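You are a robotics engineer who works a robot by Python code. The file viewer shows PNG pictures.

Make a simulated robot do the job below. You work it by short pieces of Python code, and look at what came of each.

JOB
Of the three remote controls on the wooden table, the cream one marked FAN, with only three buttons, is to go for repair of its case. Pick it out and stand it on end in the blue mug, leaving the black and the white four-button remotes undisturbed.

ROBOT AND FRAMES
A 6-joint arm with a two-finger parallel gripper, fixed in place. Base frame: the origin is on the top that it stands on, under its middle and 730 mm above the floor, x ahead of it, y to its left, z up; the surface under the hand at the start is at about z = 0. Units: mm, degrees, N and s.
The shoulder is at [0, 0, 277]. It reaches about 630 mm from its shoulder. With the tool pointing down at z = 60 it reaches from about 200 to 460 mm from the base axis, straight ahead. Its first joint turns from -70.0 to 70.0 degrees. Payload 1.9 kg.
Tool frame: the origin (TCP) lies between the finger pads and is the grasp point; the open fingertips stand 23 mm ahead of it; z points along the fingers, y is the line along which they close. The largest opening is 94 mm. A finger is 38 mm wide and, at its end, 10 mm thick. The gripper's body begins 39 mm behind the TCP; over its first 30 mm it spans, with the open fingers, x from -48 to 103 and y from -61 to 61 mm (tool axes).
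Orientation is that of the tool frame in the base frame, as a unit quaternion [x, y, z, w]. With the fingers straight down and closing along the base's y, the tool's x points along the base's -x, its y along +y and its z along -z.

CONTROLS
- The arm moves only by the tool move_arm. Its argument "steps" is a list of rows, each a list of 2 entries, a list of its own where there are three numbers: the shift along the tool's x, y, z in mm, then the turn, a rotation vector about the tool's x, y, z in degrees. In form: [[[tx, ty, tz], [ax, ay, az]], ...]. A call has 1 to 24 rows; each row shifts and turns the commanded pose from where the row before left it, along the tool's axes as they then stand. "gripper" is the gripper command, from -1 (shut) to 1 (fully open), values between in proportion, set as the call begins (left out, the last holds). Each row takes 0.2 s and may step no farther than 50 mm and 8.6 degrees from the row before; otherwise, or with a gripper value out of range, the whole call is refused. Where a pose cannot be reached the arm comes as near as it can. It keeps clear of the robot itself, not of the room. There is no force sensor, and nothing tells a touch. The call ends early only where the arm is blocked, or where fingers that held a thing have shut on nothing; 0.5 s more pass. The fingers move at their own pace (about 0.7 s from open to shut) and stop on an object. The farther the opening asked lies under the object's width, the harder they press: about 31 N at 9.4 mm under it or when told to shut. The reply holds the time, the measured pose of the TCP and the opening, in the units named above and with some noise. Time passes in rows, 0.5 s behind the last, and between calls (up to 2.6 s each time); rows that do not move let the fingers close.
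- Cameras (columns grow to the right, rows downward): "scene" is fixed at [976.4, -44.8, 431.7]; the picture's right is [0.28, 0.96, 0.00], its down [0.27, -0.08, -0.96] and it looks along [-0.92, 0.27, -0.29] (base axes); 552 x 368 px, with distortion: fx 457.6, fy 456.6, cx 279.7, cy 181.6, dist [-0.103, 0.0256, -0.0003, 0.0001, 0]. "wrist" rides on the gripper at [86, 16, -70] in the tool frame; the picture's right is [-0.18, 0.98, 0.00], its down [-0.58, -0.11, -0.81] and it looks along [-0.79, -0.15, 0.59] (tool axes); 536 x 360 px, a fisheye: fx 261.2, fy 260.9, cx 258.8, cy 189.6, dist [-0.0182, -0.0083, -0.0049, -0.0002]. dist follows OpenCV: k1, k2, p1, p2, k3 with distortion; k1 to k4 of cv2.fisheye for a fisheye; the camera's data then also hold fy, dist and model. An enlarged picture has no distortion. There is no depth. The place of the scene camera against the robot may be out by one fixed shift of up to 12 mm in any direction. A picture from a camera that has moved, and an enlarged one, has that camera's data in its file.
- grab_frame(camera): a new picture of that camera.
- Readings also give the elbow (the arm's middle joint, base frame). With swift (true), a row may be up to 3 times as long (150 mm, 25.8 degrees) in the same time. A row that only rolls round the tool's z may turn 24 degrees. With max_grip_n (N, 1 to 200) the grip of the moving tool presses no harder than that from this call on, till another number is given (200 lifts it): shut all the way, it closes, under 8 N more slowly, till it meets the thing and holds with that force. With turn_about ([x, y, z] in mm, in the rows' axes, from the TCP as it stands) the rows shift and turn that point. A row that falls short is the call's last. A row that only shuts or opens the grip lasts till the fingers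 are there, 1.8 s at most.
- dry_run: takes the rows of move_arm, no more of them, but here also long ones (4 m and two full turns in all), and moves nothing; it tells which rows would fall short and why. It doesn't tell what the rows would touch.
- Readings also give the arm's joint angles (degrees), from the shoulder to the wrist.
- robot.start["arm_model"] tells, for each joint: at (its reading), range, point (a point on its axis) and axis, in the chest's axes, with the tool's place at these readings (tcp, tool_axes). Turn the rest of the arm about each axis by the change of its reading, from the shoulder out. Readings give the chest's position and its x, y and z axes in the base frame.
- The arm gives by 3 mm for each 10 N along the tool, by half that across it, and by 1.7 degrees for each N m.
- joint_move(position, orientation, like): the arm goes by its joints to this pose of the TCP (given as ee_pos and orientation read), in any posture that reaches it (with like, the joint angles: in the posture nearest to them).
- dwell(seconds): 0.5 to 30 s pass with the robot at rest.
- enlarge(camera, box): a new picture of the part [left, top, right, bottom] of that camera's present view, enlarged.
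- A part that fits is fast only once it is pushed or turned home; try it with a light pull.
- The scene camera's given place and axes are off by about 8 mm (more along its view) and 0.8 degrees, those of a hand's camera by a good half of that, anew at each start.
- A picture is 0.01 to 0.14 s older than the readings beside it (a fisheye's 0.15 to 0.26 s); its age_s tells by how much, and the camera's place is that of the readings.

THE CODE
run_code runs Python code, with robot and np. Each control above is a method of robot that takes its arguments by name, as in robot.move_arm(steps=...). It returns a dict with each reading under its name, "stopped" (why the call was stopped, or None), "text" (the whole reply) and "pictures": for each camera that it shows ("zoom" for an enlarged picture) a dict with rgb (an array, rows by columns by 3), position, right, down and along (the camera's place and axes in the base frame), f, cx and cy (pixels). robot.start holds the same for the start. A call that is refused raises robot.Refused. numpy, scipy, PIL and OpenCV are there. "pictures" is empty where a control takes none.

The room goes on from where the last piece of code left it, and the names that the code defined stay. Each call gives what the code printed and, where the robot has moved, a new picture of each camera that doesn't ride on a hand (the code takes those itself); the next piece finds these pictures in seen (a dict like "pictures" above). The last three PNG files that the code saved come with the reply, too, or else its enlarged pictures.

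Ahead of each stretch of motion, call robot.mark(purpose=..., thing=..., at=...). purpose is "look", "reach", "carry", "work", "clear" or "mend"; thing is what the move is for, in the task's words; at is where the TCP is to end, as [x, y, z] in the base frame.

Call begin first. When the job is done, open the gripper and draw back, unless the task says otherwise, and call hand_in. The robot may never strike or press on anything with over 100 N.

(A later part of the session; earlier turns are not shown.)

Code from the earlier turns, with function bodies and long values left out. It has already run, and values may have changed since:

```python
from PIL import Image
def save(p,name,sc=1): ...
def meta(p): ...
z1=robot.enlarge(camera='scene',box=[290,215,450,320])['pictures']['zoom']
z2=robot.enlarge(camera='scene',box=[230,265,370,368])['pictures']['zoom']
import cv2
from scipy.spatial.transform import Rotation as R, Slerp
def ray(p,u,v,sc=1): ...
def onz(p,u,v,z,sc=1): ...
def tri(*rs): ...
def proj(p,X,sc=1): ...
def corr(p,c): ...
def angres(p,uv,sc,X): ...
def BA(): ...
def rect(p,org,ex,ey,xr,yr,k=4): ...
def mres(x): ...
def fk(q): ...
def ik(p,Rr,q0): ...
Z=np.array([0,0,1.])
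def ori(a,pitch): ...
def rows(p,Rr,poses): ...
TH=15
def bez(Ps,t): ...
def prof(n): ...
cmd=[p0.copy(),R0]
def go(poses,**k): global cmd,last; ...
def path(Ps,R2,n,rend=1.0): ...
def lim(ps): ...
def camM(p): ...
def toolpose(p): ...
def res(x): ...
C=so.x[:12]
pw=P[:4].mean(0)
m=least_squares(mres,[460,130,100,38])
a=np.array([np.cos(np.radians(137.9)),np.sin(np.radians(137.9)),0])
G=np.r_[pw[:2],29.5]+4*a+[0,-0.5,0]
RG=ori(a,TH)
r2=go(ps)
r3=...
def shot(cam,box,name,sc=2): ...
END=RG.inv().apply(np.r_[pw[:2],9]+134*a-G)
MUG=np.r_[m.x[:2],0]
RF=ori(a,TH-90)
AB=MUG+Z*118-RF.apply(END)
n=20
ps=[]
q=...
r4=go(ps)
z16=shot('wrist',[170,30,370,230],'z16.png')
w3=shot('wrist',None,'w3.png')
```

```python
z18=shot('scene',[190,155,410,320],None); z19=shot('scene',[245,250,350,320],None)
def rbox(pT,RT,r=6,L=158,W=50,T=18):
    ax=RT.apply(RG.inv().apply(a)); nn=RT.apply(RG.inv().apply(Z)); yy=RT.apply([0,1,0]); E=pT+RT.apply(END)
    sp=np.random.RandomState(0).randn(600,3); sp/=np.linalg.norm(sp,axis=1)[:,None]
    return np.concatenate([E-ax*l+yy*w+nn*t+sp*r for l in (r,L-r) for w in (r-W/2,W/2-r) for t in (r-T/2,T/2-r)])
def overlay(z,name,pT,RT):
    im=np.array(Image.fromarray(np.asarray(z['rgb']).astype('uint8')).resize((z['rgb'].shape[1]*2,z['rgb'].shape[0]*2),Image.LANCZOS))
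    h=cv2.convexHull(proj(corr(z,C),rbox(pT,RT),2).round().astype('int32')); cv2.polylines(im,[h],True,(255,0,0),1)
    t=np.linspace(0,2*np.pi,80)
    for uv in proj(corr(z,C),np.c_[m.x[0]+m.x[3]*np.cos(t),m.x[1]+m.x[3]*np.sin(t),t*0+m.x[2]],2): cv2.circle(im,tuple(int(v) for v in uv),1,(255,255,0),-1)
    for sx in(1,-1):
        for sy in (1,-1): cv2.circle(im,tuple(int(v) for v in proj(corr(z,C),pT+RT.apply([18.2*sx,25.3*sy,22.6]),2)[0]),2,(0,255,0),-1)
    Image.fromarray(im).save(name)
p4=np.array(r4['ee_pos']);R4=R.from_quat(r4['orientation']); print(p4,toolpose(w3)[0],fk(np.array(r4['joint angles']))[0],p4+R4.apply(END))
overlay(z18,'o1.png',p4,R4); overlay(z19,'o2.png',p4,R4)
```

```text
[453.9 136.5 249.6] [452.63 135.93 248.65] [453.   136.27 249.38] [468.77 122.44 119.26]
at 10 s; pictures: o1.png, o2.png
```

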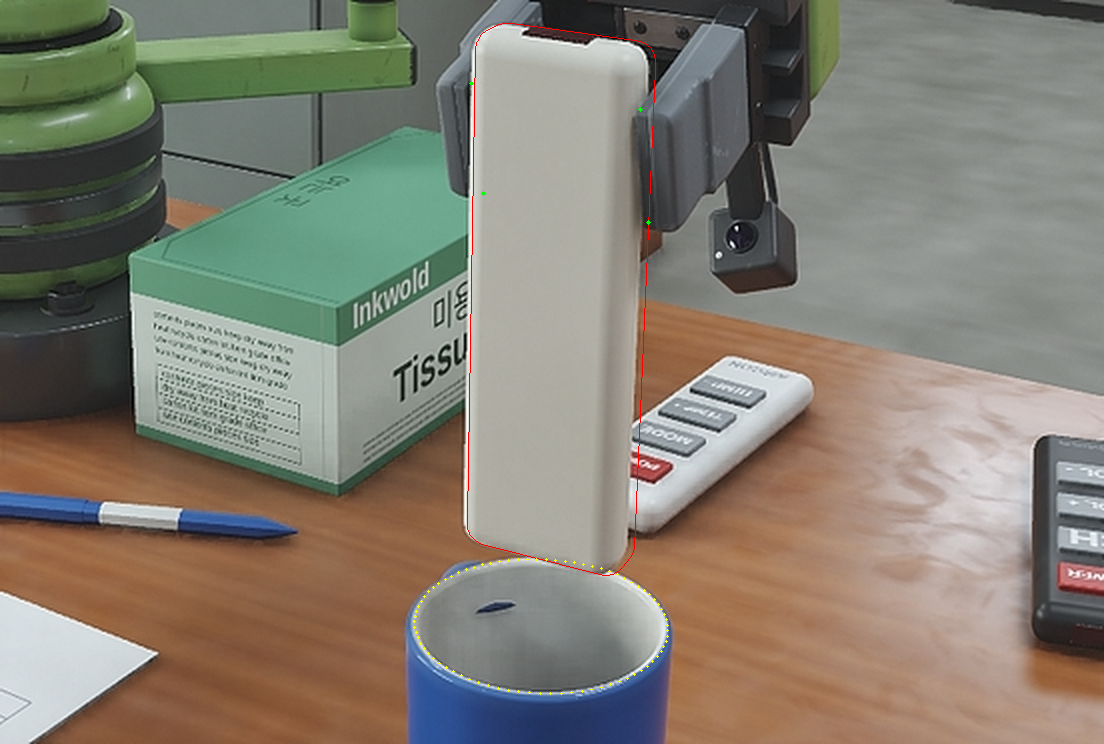

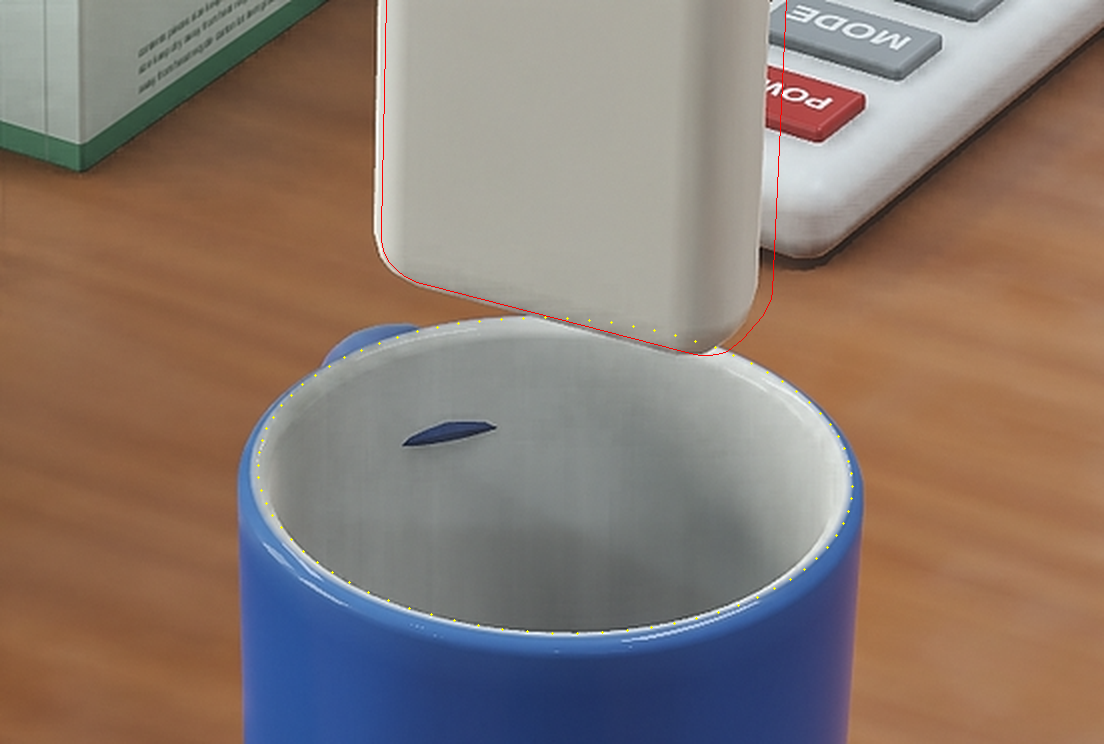

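```python
F=MUG+Z*6.0-RF.apply(END)+[-1.0,-0.6,0]
fr=np.cumsum([7,15,20,20,18,14,9,5,2.5,1.5]);fr=fr/fr[-1]
ps=[(np.r_[(AB+(F-AB)*min(1,t*4))[:2],AB[2]+(F[2]-AB[2])*t],RF) for t in fr]
robot.mark(purpose='carry',thing='cream FAN remote into the blue mug',at=F.tolist())
r5=go(ps)
z20=shot('wrist',[170,30,370,230],'z20.png'); w4=shot('wrist',None,'w4.png'); z21=shot('scene',[190,220,412,368],None)
p5=np.array(r5['ee_pos']);R5=R.from_quat(r5['orientation']); print(F,toolpose(w4)[0],np.degrees((toolpose(w4)[1]*RF.inv()).as_rotvec()),np.degrees((toolpose(w3)[1]*RF.inv()).as_rotvec()),fk(np.array(r5['joint angles']))[0],p5+R5.apply(END))
overlay(z21,'o3.png',*toolpose(w4))
```

```text
clock: 11.9
ee_pos: [452.7, 135.8, 136.8]
orientation: [0.286, 0.741, -0.22, 0.567]
finger_gap: 49.1
joint angles: [-36.3, 76.8, 0.0, 59.8, -112.1, 84.6, 110.2]
elbow: [205.6, 153.6, 310.4]
joints allow a turn about the tool's z of: [60.0, -280.0]
chest position: [-0.0, -0.4, 276.8]
chest axes: [[1.0, 0.0, 0.0], [0.0, 1.0, 0.0], [0.0, 0.0, 1.0]]
err [2.12 1.43 0.46] [ 0.01  0.15 -0.19]
[450.58 134.37 136.34] [450.96 134.62 137.39] [ 0.04  0.11 -0.23] [-0.06  0.18 -0.24] [452.35 135.79 138.24] [467.52 122.02   6.42]
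at 12 s; pictures: scene, z20.png, w4.png, o3.png
```

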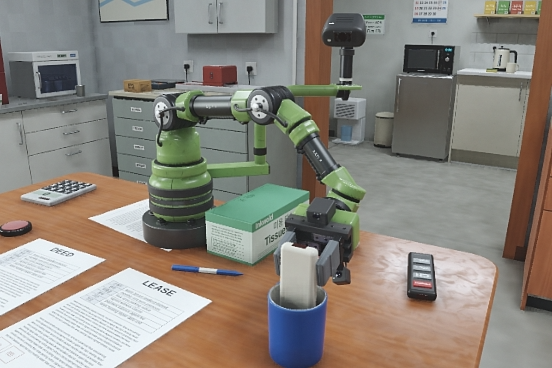

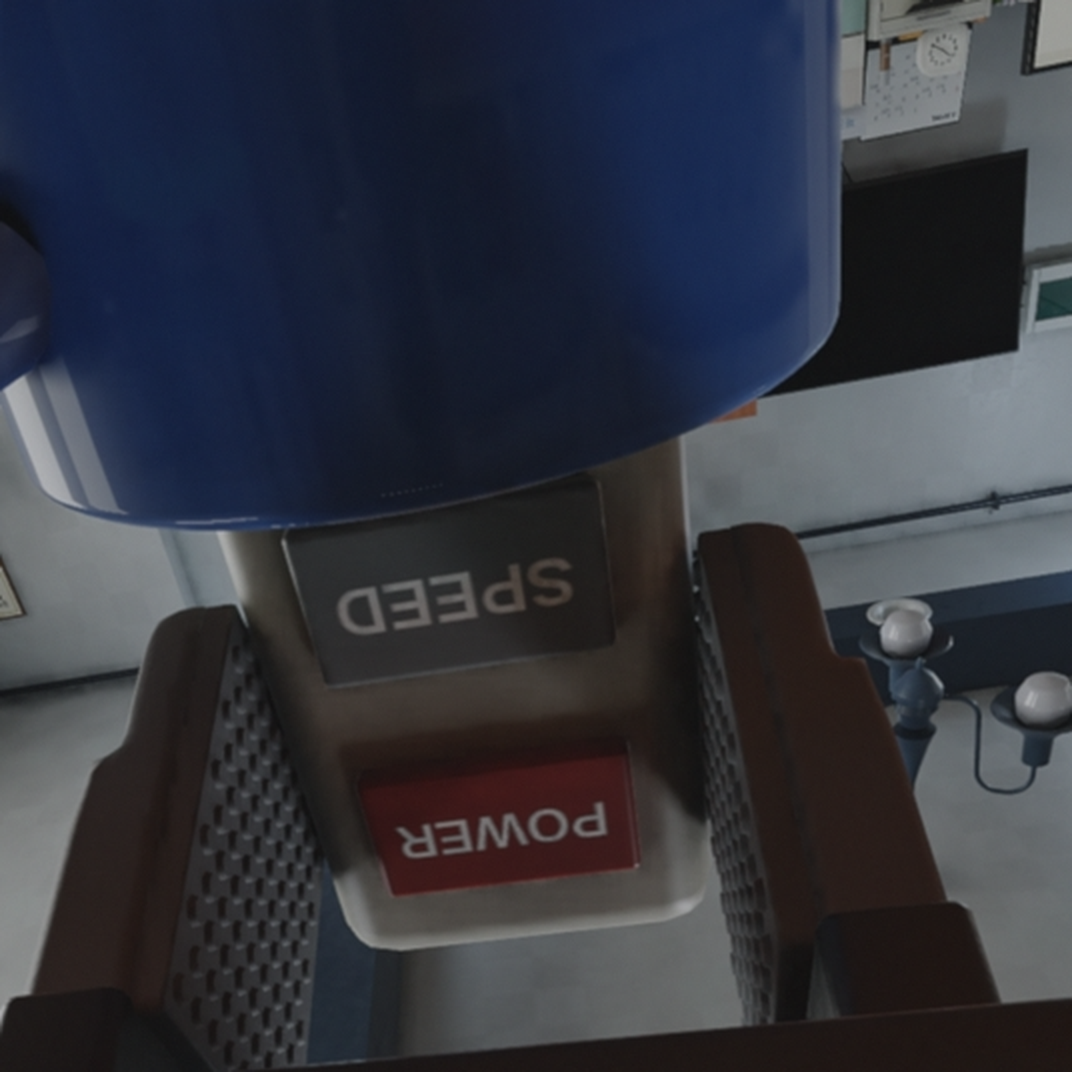

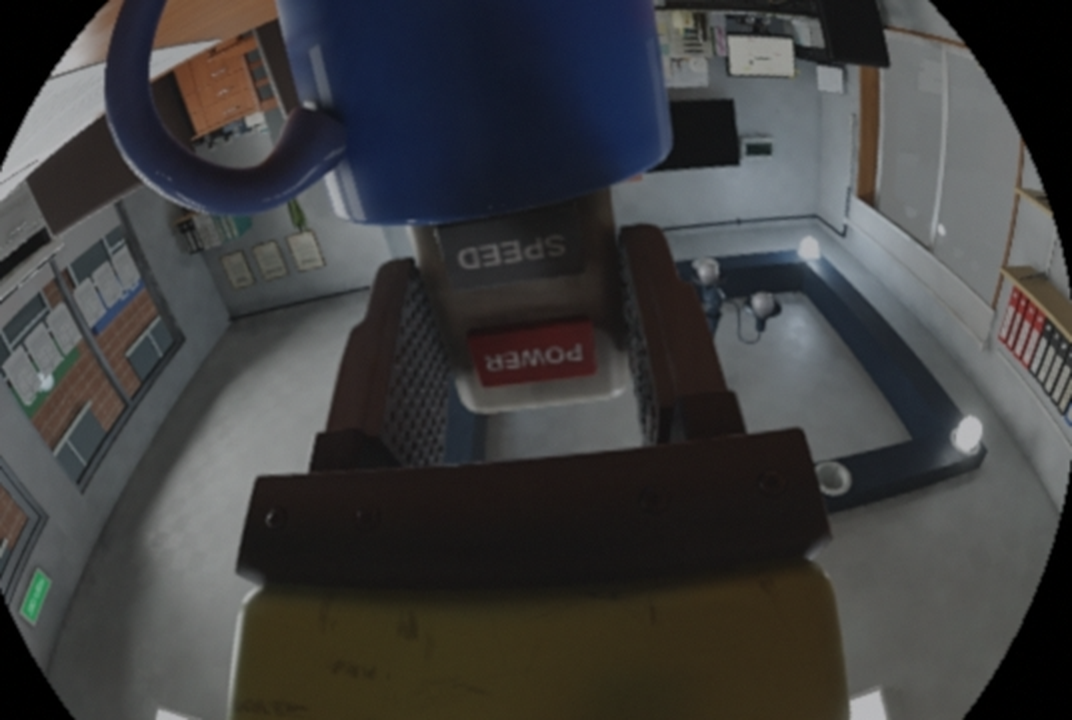

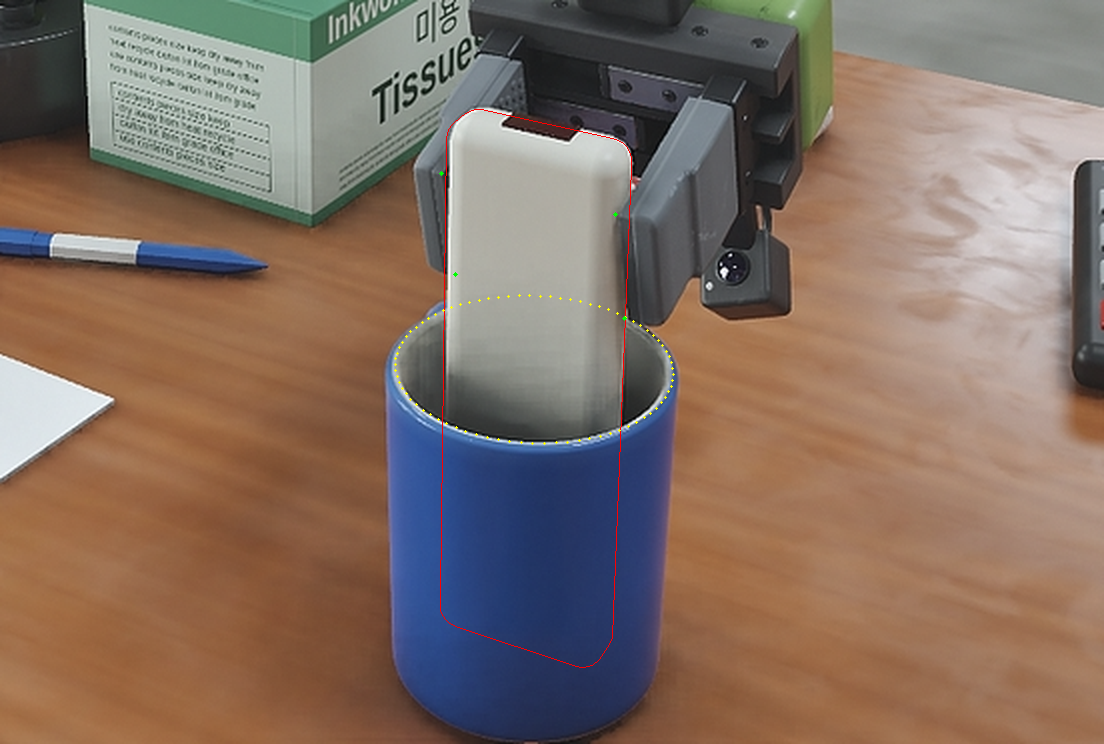

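```python
za=shot('scene',[255,230,345,290],None)
F2=F-Z*3
robot.mark(purpose='carry',thing='cream FAN remote onto the floor of the blue mug',at=F2.tolist())
r6=go([(F-Z*1.7,RF),(F2,RF)])
zb=shot('scene',[255,230,345,290],'zb.png'); z22=shot('wrist',[170,30,370,230],'z22.png')
print(toolpose(z22)[0],np.degrees((toolpose(z22)[1]*RF.inv()).as_rotvec()))
def shift(A,B,box):
    l,t,r,bt=box; g=lambda z:cv2.cvtColor(np.asarray(z['rgb']).astype('uint8'),cv2.COLOR_RGB2GRAY)[t:bt,l:r].astype('float32')
    return cv2.phaseCorrelate(g(A),g(B),cv2.createHanningWindow((r-l,bt-t),cv2.CV_32F))
print('remote in scene',shift(za,zb,(170,50,350,150)),'expected for 3mm',np.diff(proj(corr(zb,C),np.array([MUG+Z*164,MUG+Z*161])),axis=0))
print('remote in hand',shift(z20,z22,(170,360,330,460)),shift(z16,z20,(170,360,330,460)))
```

```text
clock: 12.7
ee_pos: [452.2, 136.3, 136.6]
orientation: [0.287, 0.738, -0.221, 0.569]
finger_gap: 49.1
joint angles: [-36.4, 77.1, 0.0, 59.6, -112.3, 85.1, 110.1]
elbow: [208.4, 150.5, 313.0]
joints allow a turn about the tool's z of: [60.0, -280.0]
chest position: [-0.0, -0.4, 276.8]
chest axes: [[1.0, 0.0, 0.0001], [0.0, 1.0, 0.0], [-0.0001, 0.0, 1.0]]
err [1.62 1.93 3.26] [-0.15 -0.2  -0.38]
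[450.54 135.86 137.32] [-0.15 -0.08 -0.32]
remote in scene ((1.630637588605424, 0.9305894702021078), 0.9775199826558431) expected for 3mm [[-0.36 12.99]]
remote in hand ((-0.008003375778258714, 0.05894486007208144), 0.8850724167823791) ((-0.05098990597613806, 0.023243502422701567), 0.903934199333191)
at 13 s; pictures: scene, zb.png, z22.png
```

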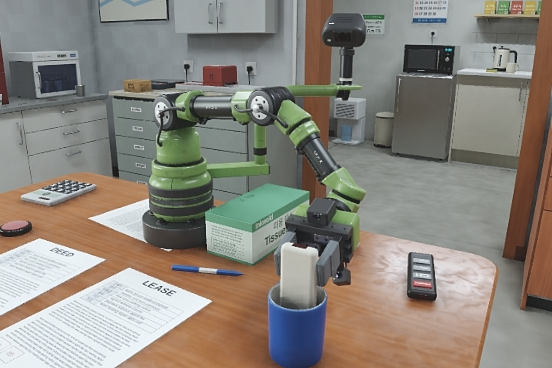

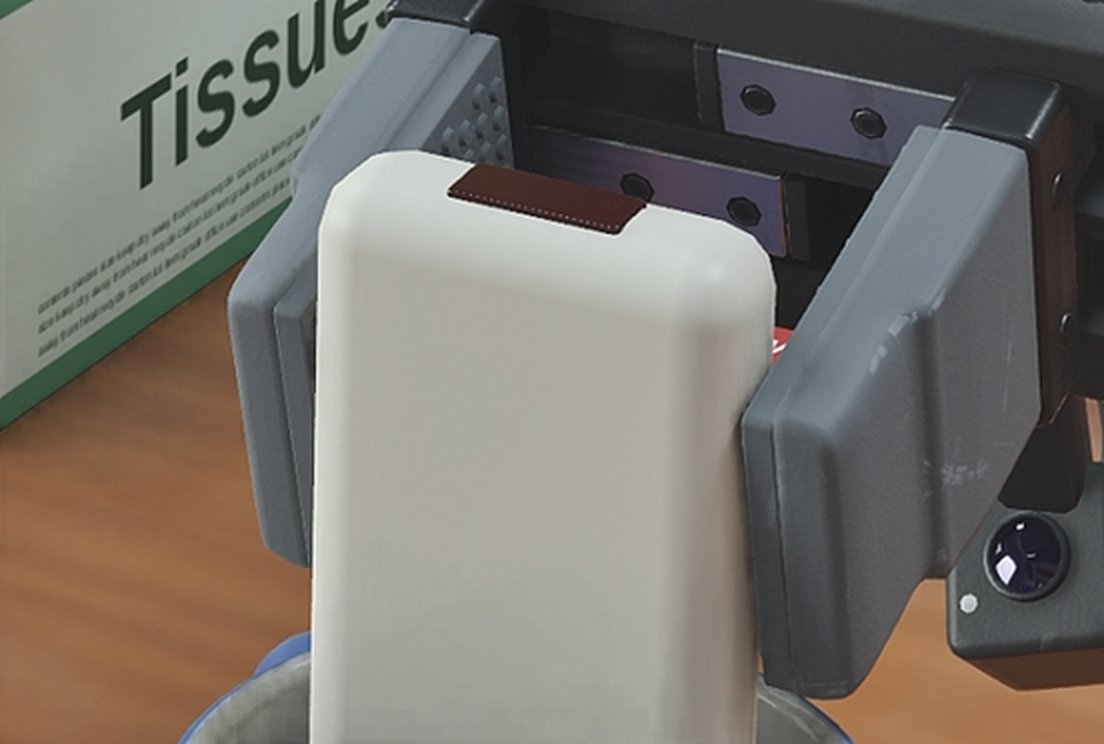

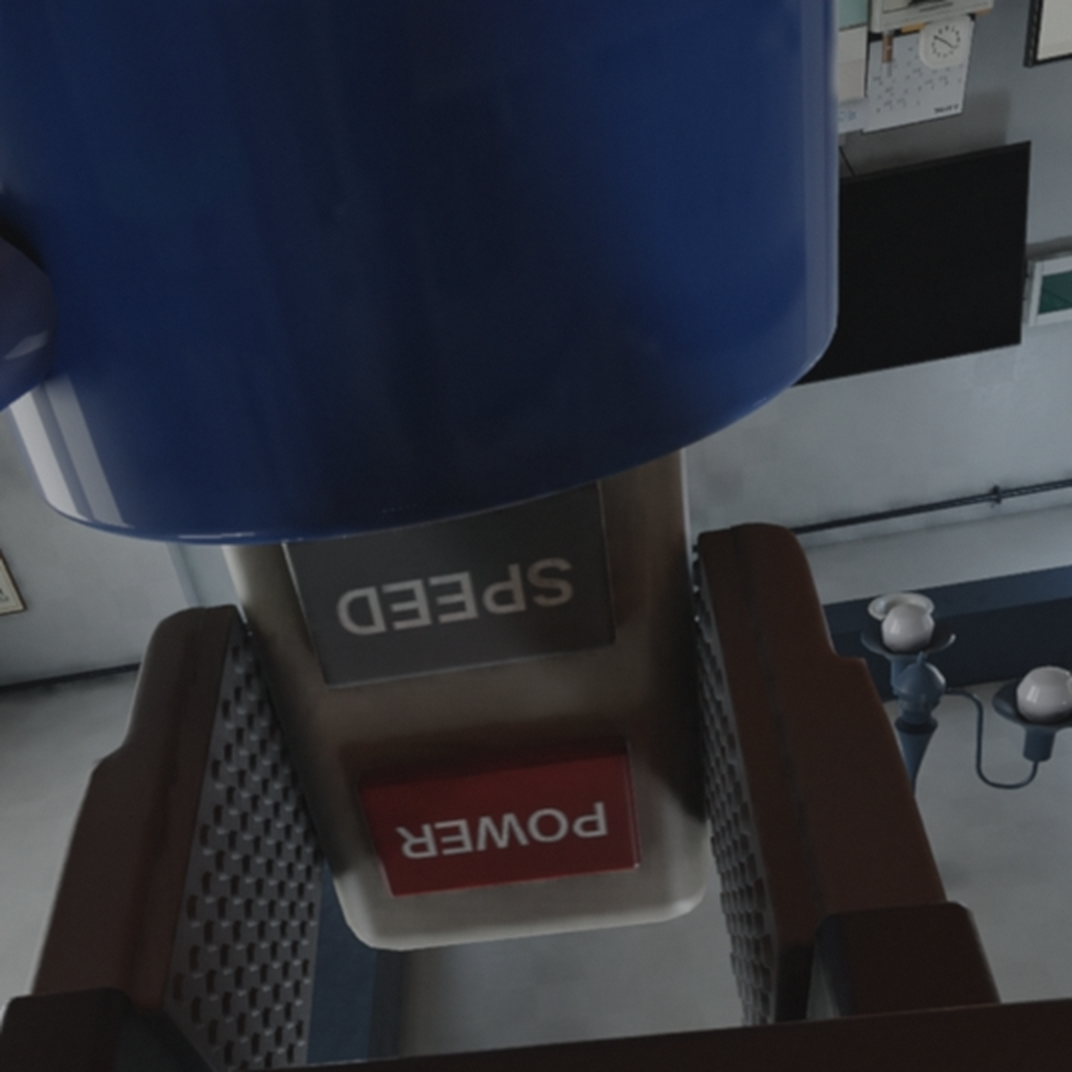

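```python
OUT=F+a*85+Z*75
robot.mark(purpose='clear',thing='cream FAN remote standing in the blue mug',at=OUT.tolist())
ps=[(F2,RF),(F2,RF)]+path([F+a*55+Z*12,OUT],RF,7); lim(ps)
d=robot.dry_run(steps=rows(cmd[0],cmd[1],ps))['text']; print(d)
if 'every row is in reach' in d:
    r7=go(ps,gripper=1)
z23=shot('scene',[230,215,460,368],'z23.png'); w5=shot('wrist',None,'w5.png')
```

```text
[[ 0.    0.    6.45 15.47 22.7  23.45 24.98 18.22  7.84]
 [ 0.    0.    0.    0.    0.    0.    0.    0.    0.  ]]
every row is in reach
clock: 15.4
ee_pos: [389.1, 193.3, 213.2]
orientation: [0.289, 0.739, -0.218, 0.568]
finger_gap: 93.7
joint angles: [-48.2, 62.3, 0.0, 70.2, -107.5, 96.2, 102.8]
elbow: [158.1, 177.5, 375.9]
joints allow a turn about the tool's z of: [70.0, -270.0]
chest position: [-0.0, -0.4, 276.8]
chest axes: [[1.0, 0.0, 0.0], [0.0, 1.0, 0.0], [0.0, 0.0, 1.0]]
err [1.58 1.95 1.86] [ 0.29 -0.2  -0.35]
at 15 s; pictures: scene, z23.png, w5.png
```

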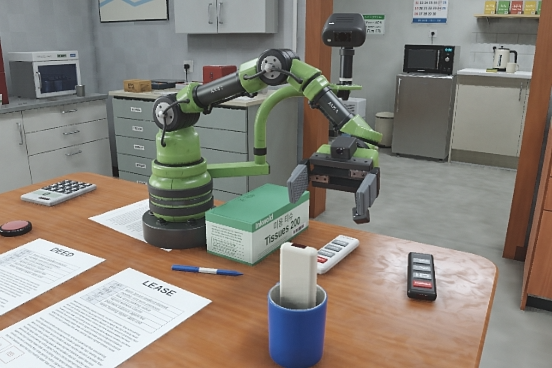

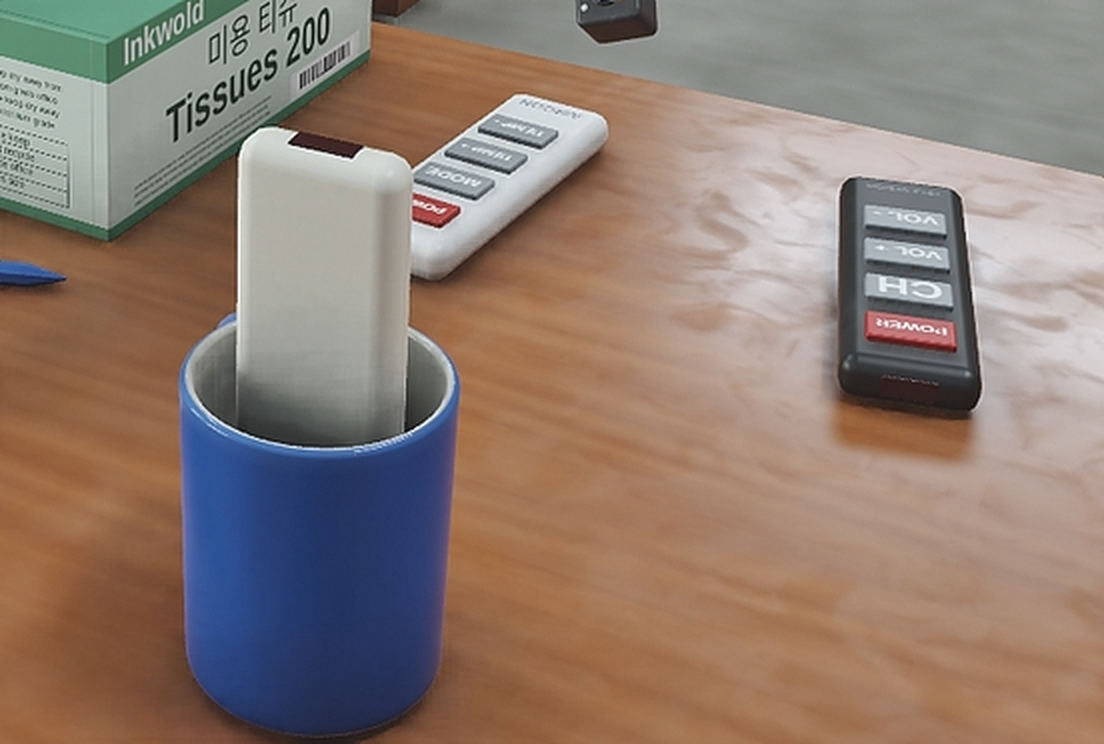

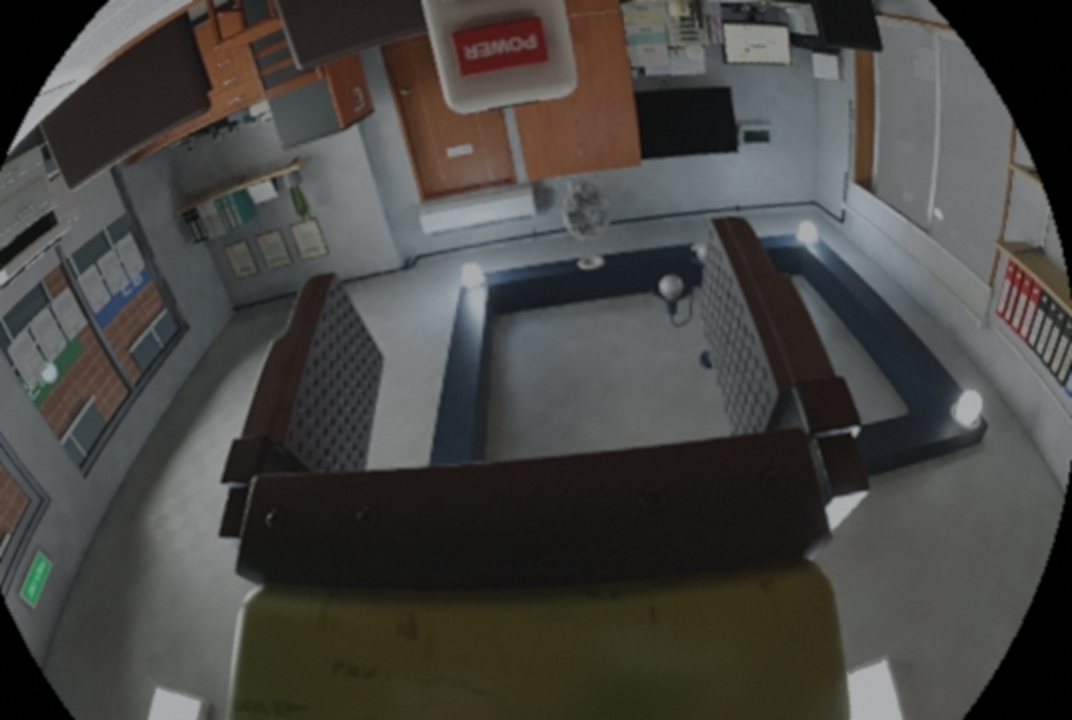

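```python
e1=shot('scene',[290,215,450,320],None); e2=shot('scene',[230,265,370,368],None); e3=shot('scene',[230,215,460,368],'e3.png')
print('black',shift(z1,e1,(390,120,510,310)),'white',shift(z1,e1,(105,65,240,150)),'mug',shift(z2,e2,(150,170,380,372)),'fan',shift(z23,e3,(110,55,215,200)))
```

```text
black ((0.010606423013598487, -0.00034347690662173136), 0.9969712185362974) white ((0.4723013533848359, -0.0014592967404567503), 0.9811732825330255) mug ((0.06545260716885082, -0.04170778718999202), 0.651834143679819) fan ((0.018781389474540333, 0.012950514727990026), 1.007642625172933)
at 15 s; pictures: e3.png
```

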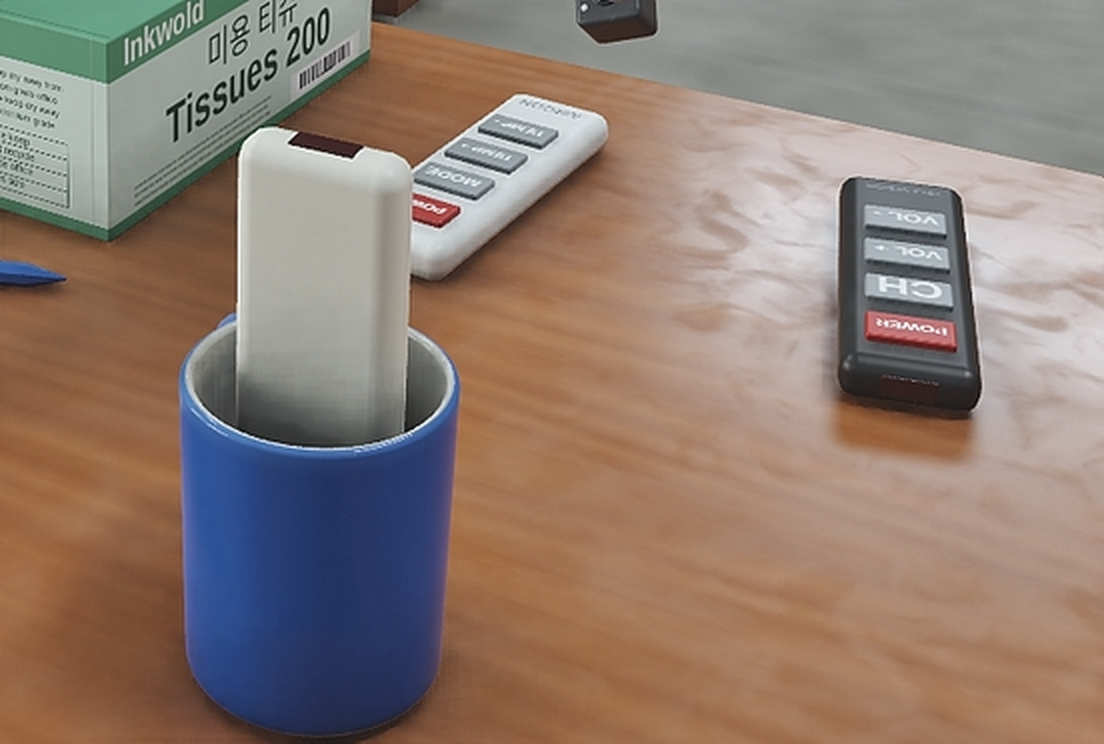

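Request:
hand_in()

```text
Handed in.
```

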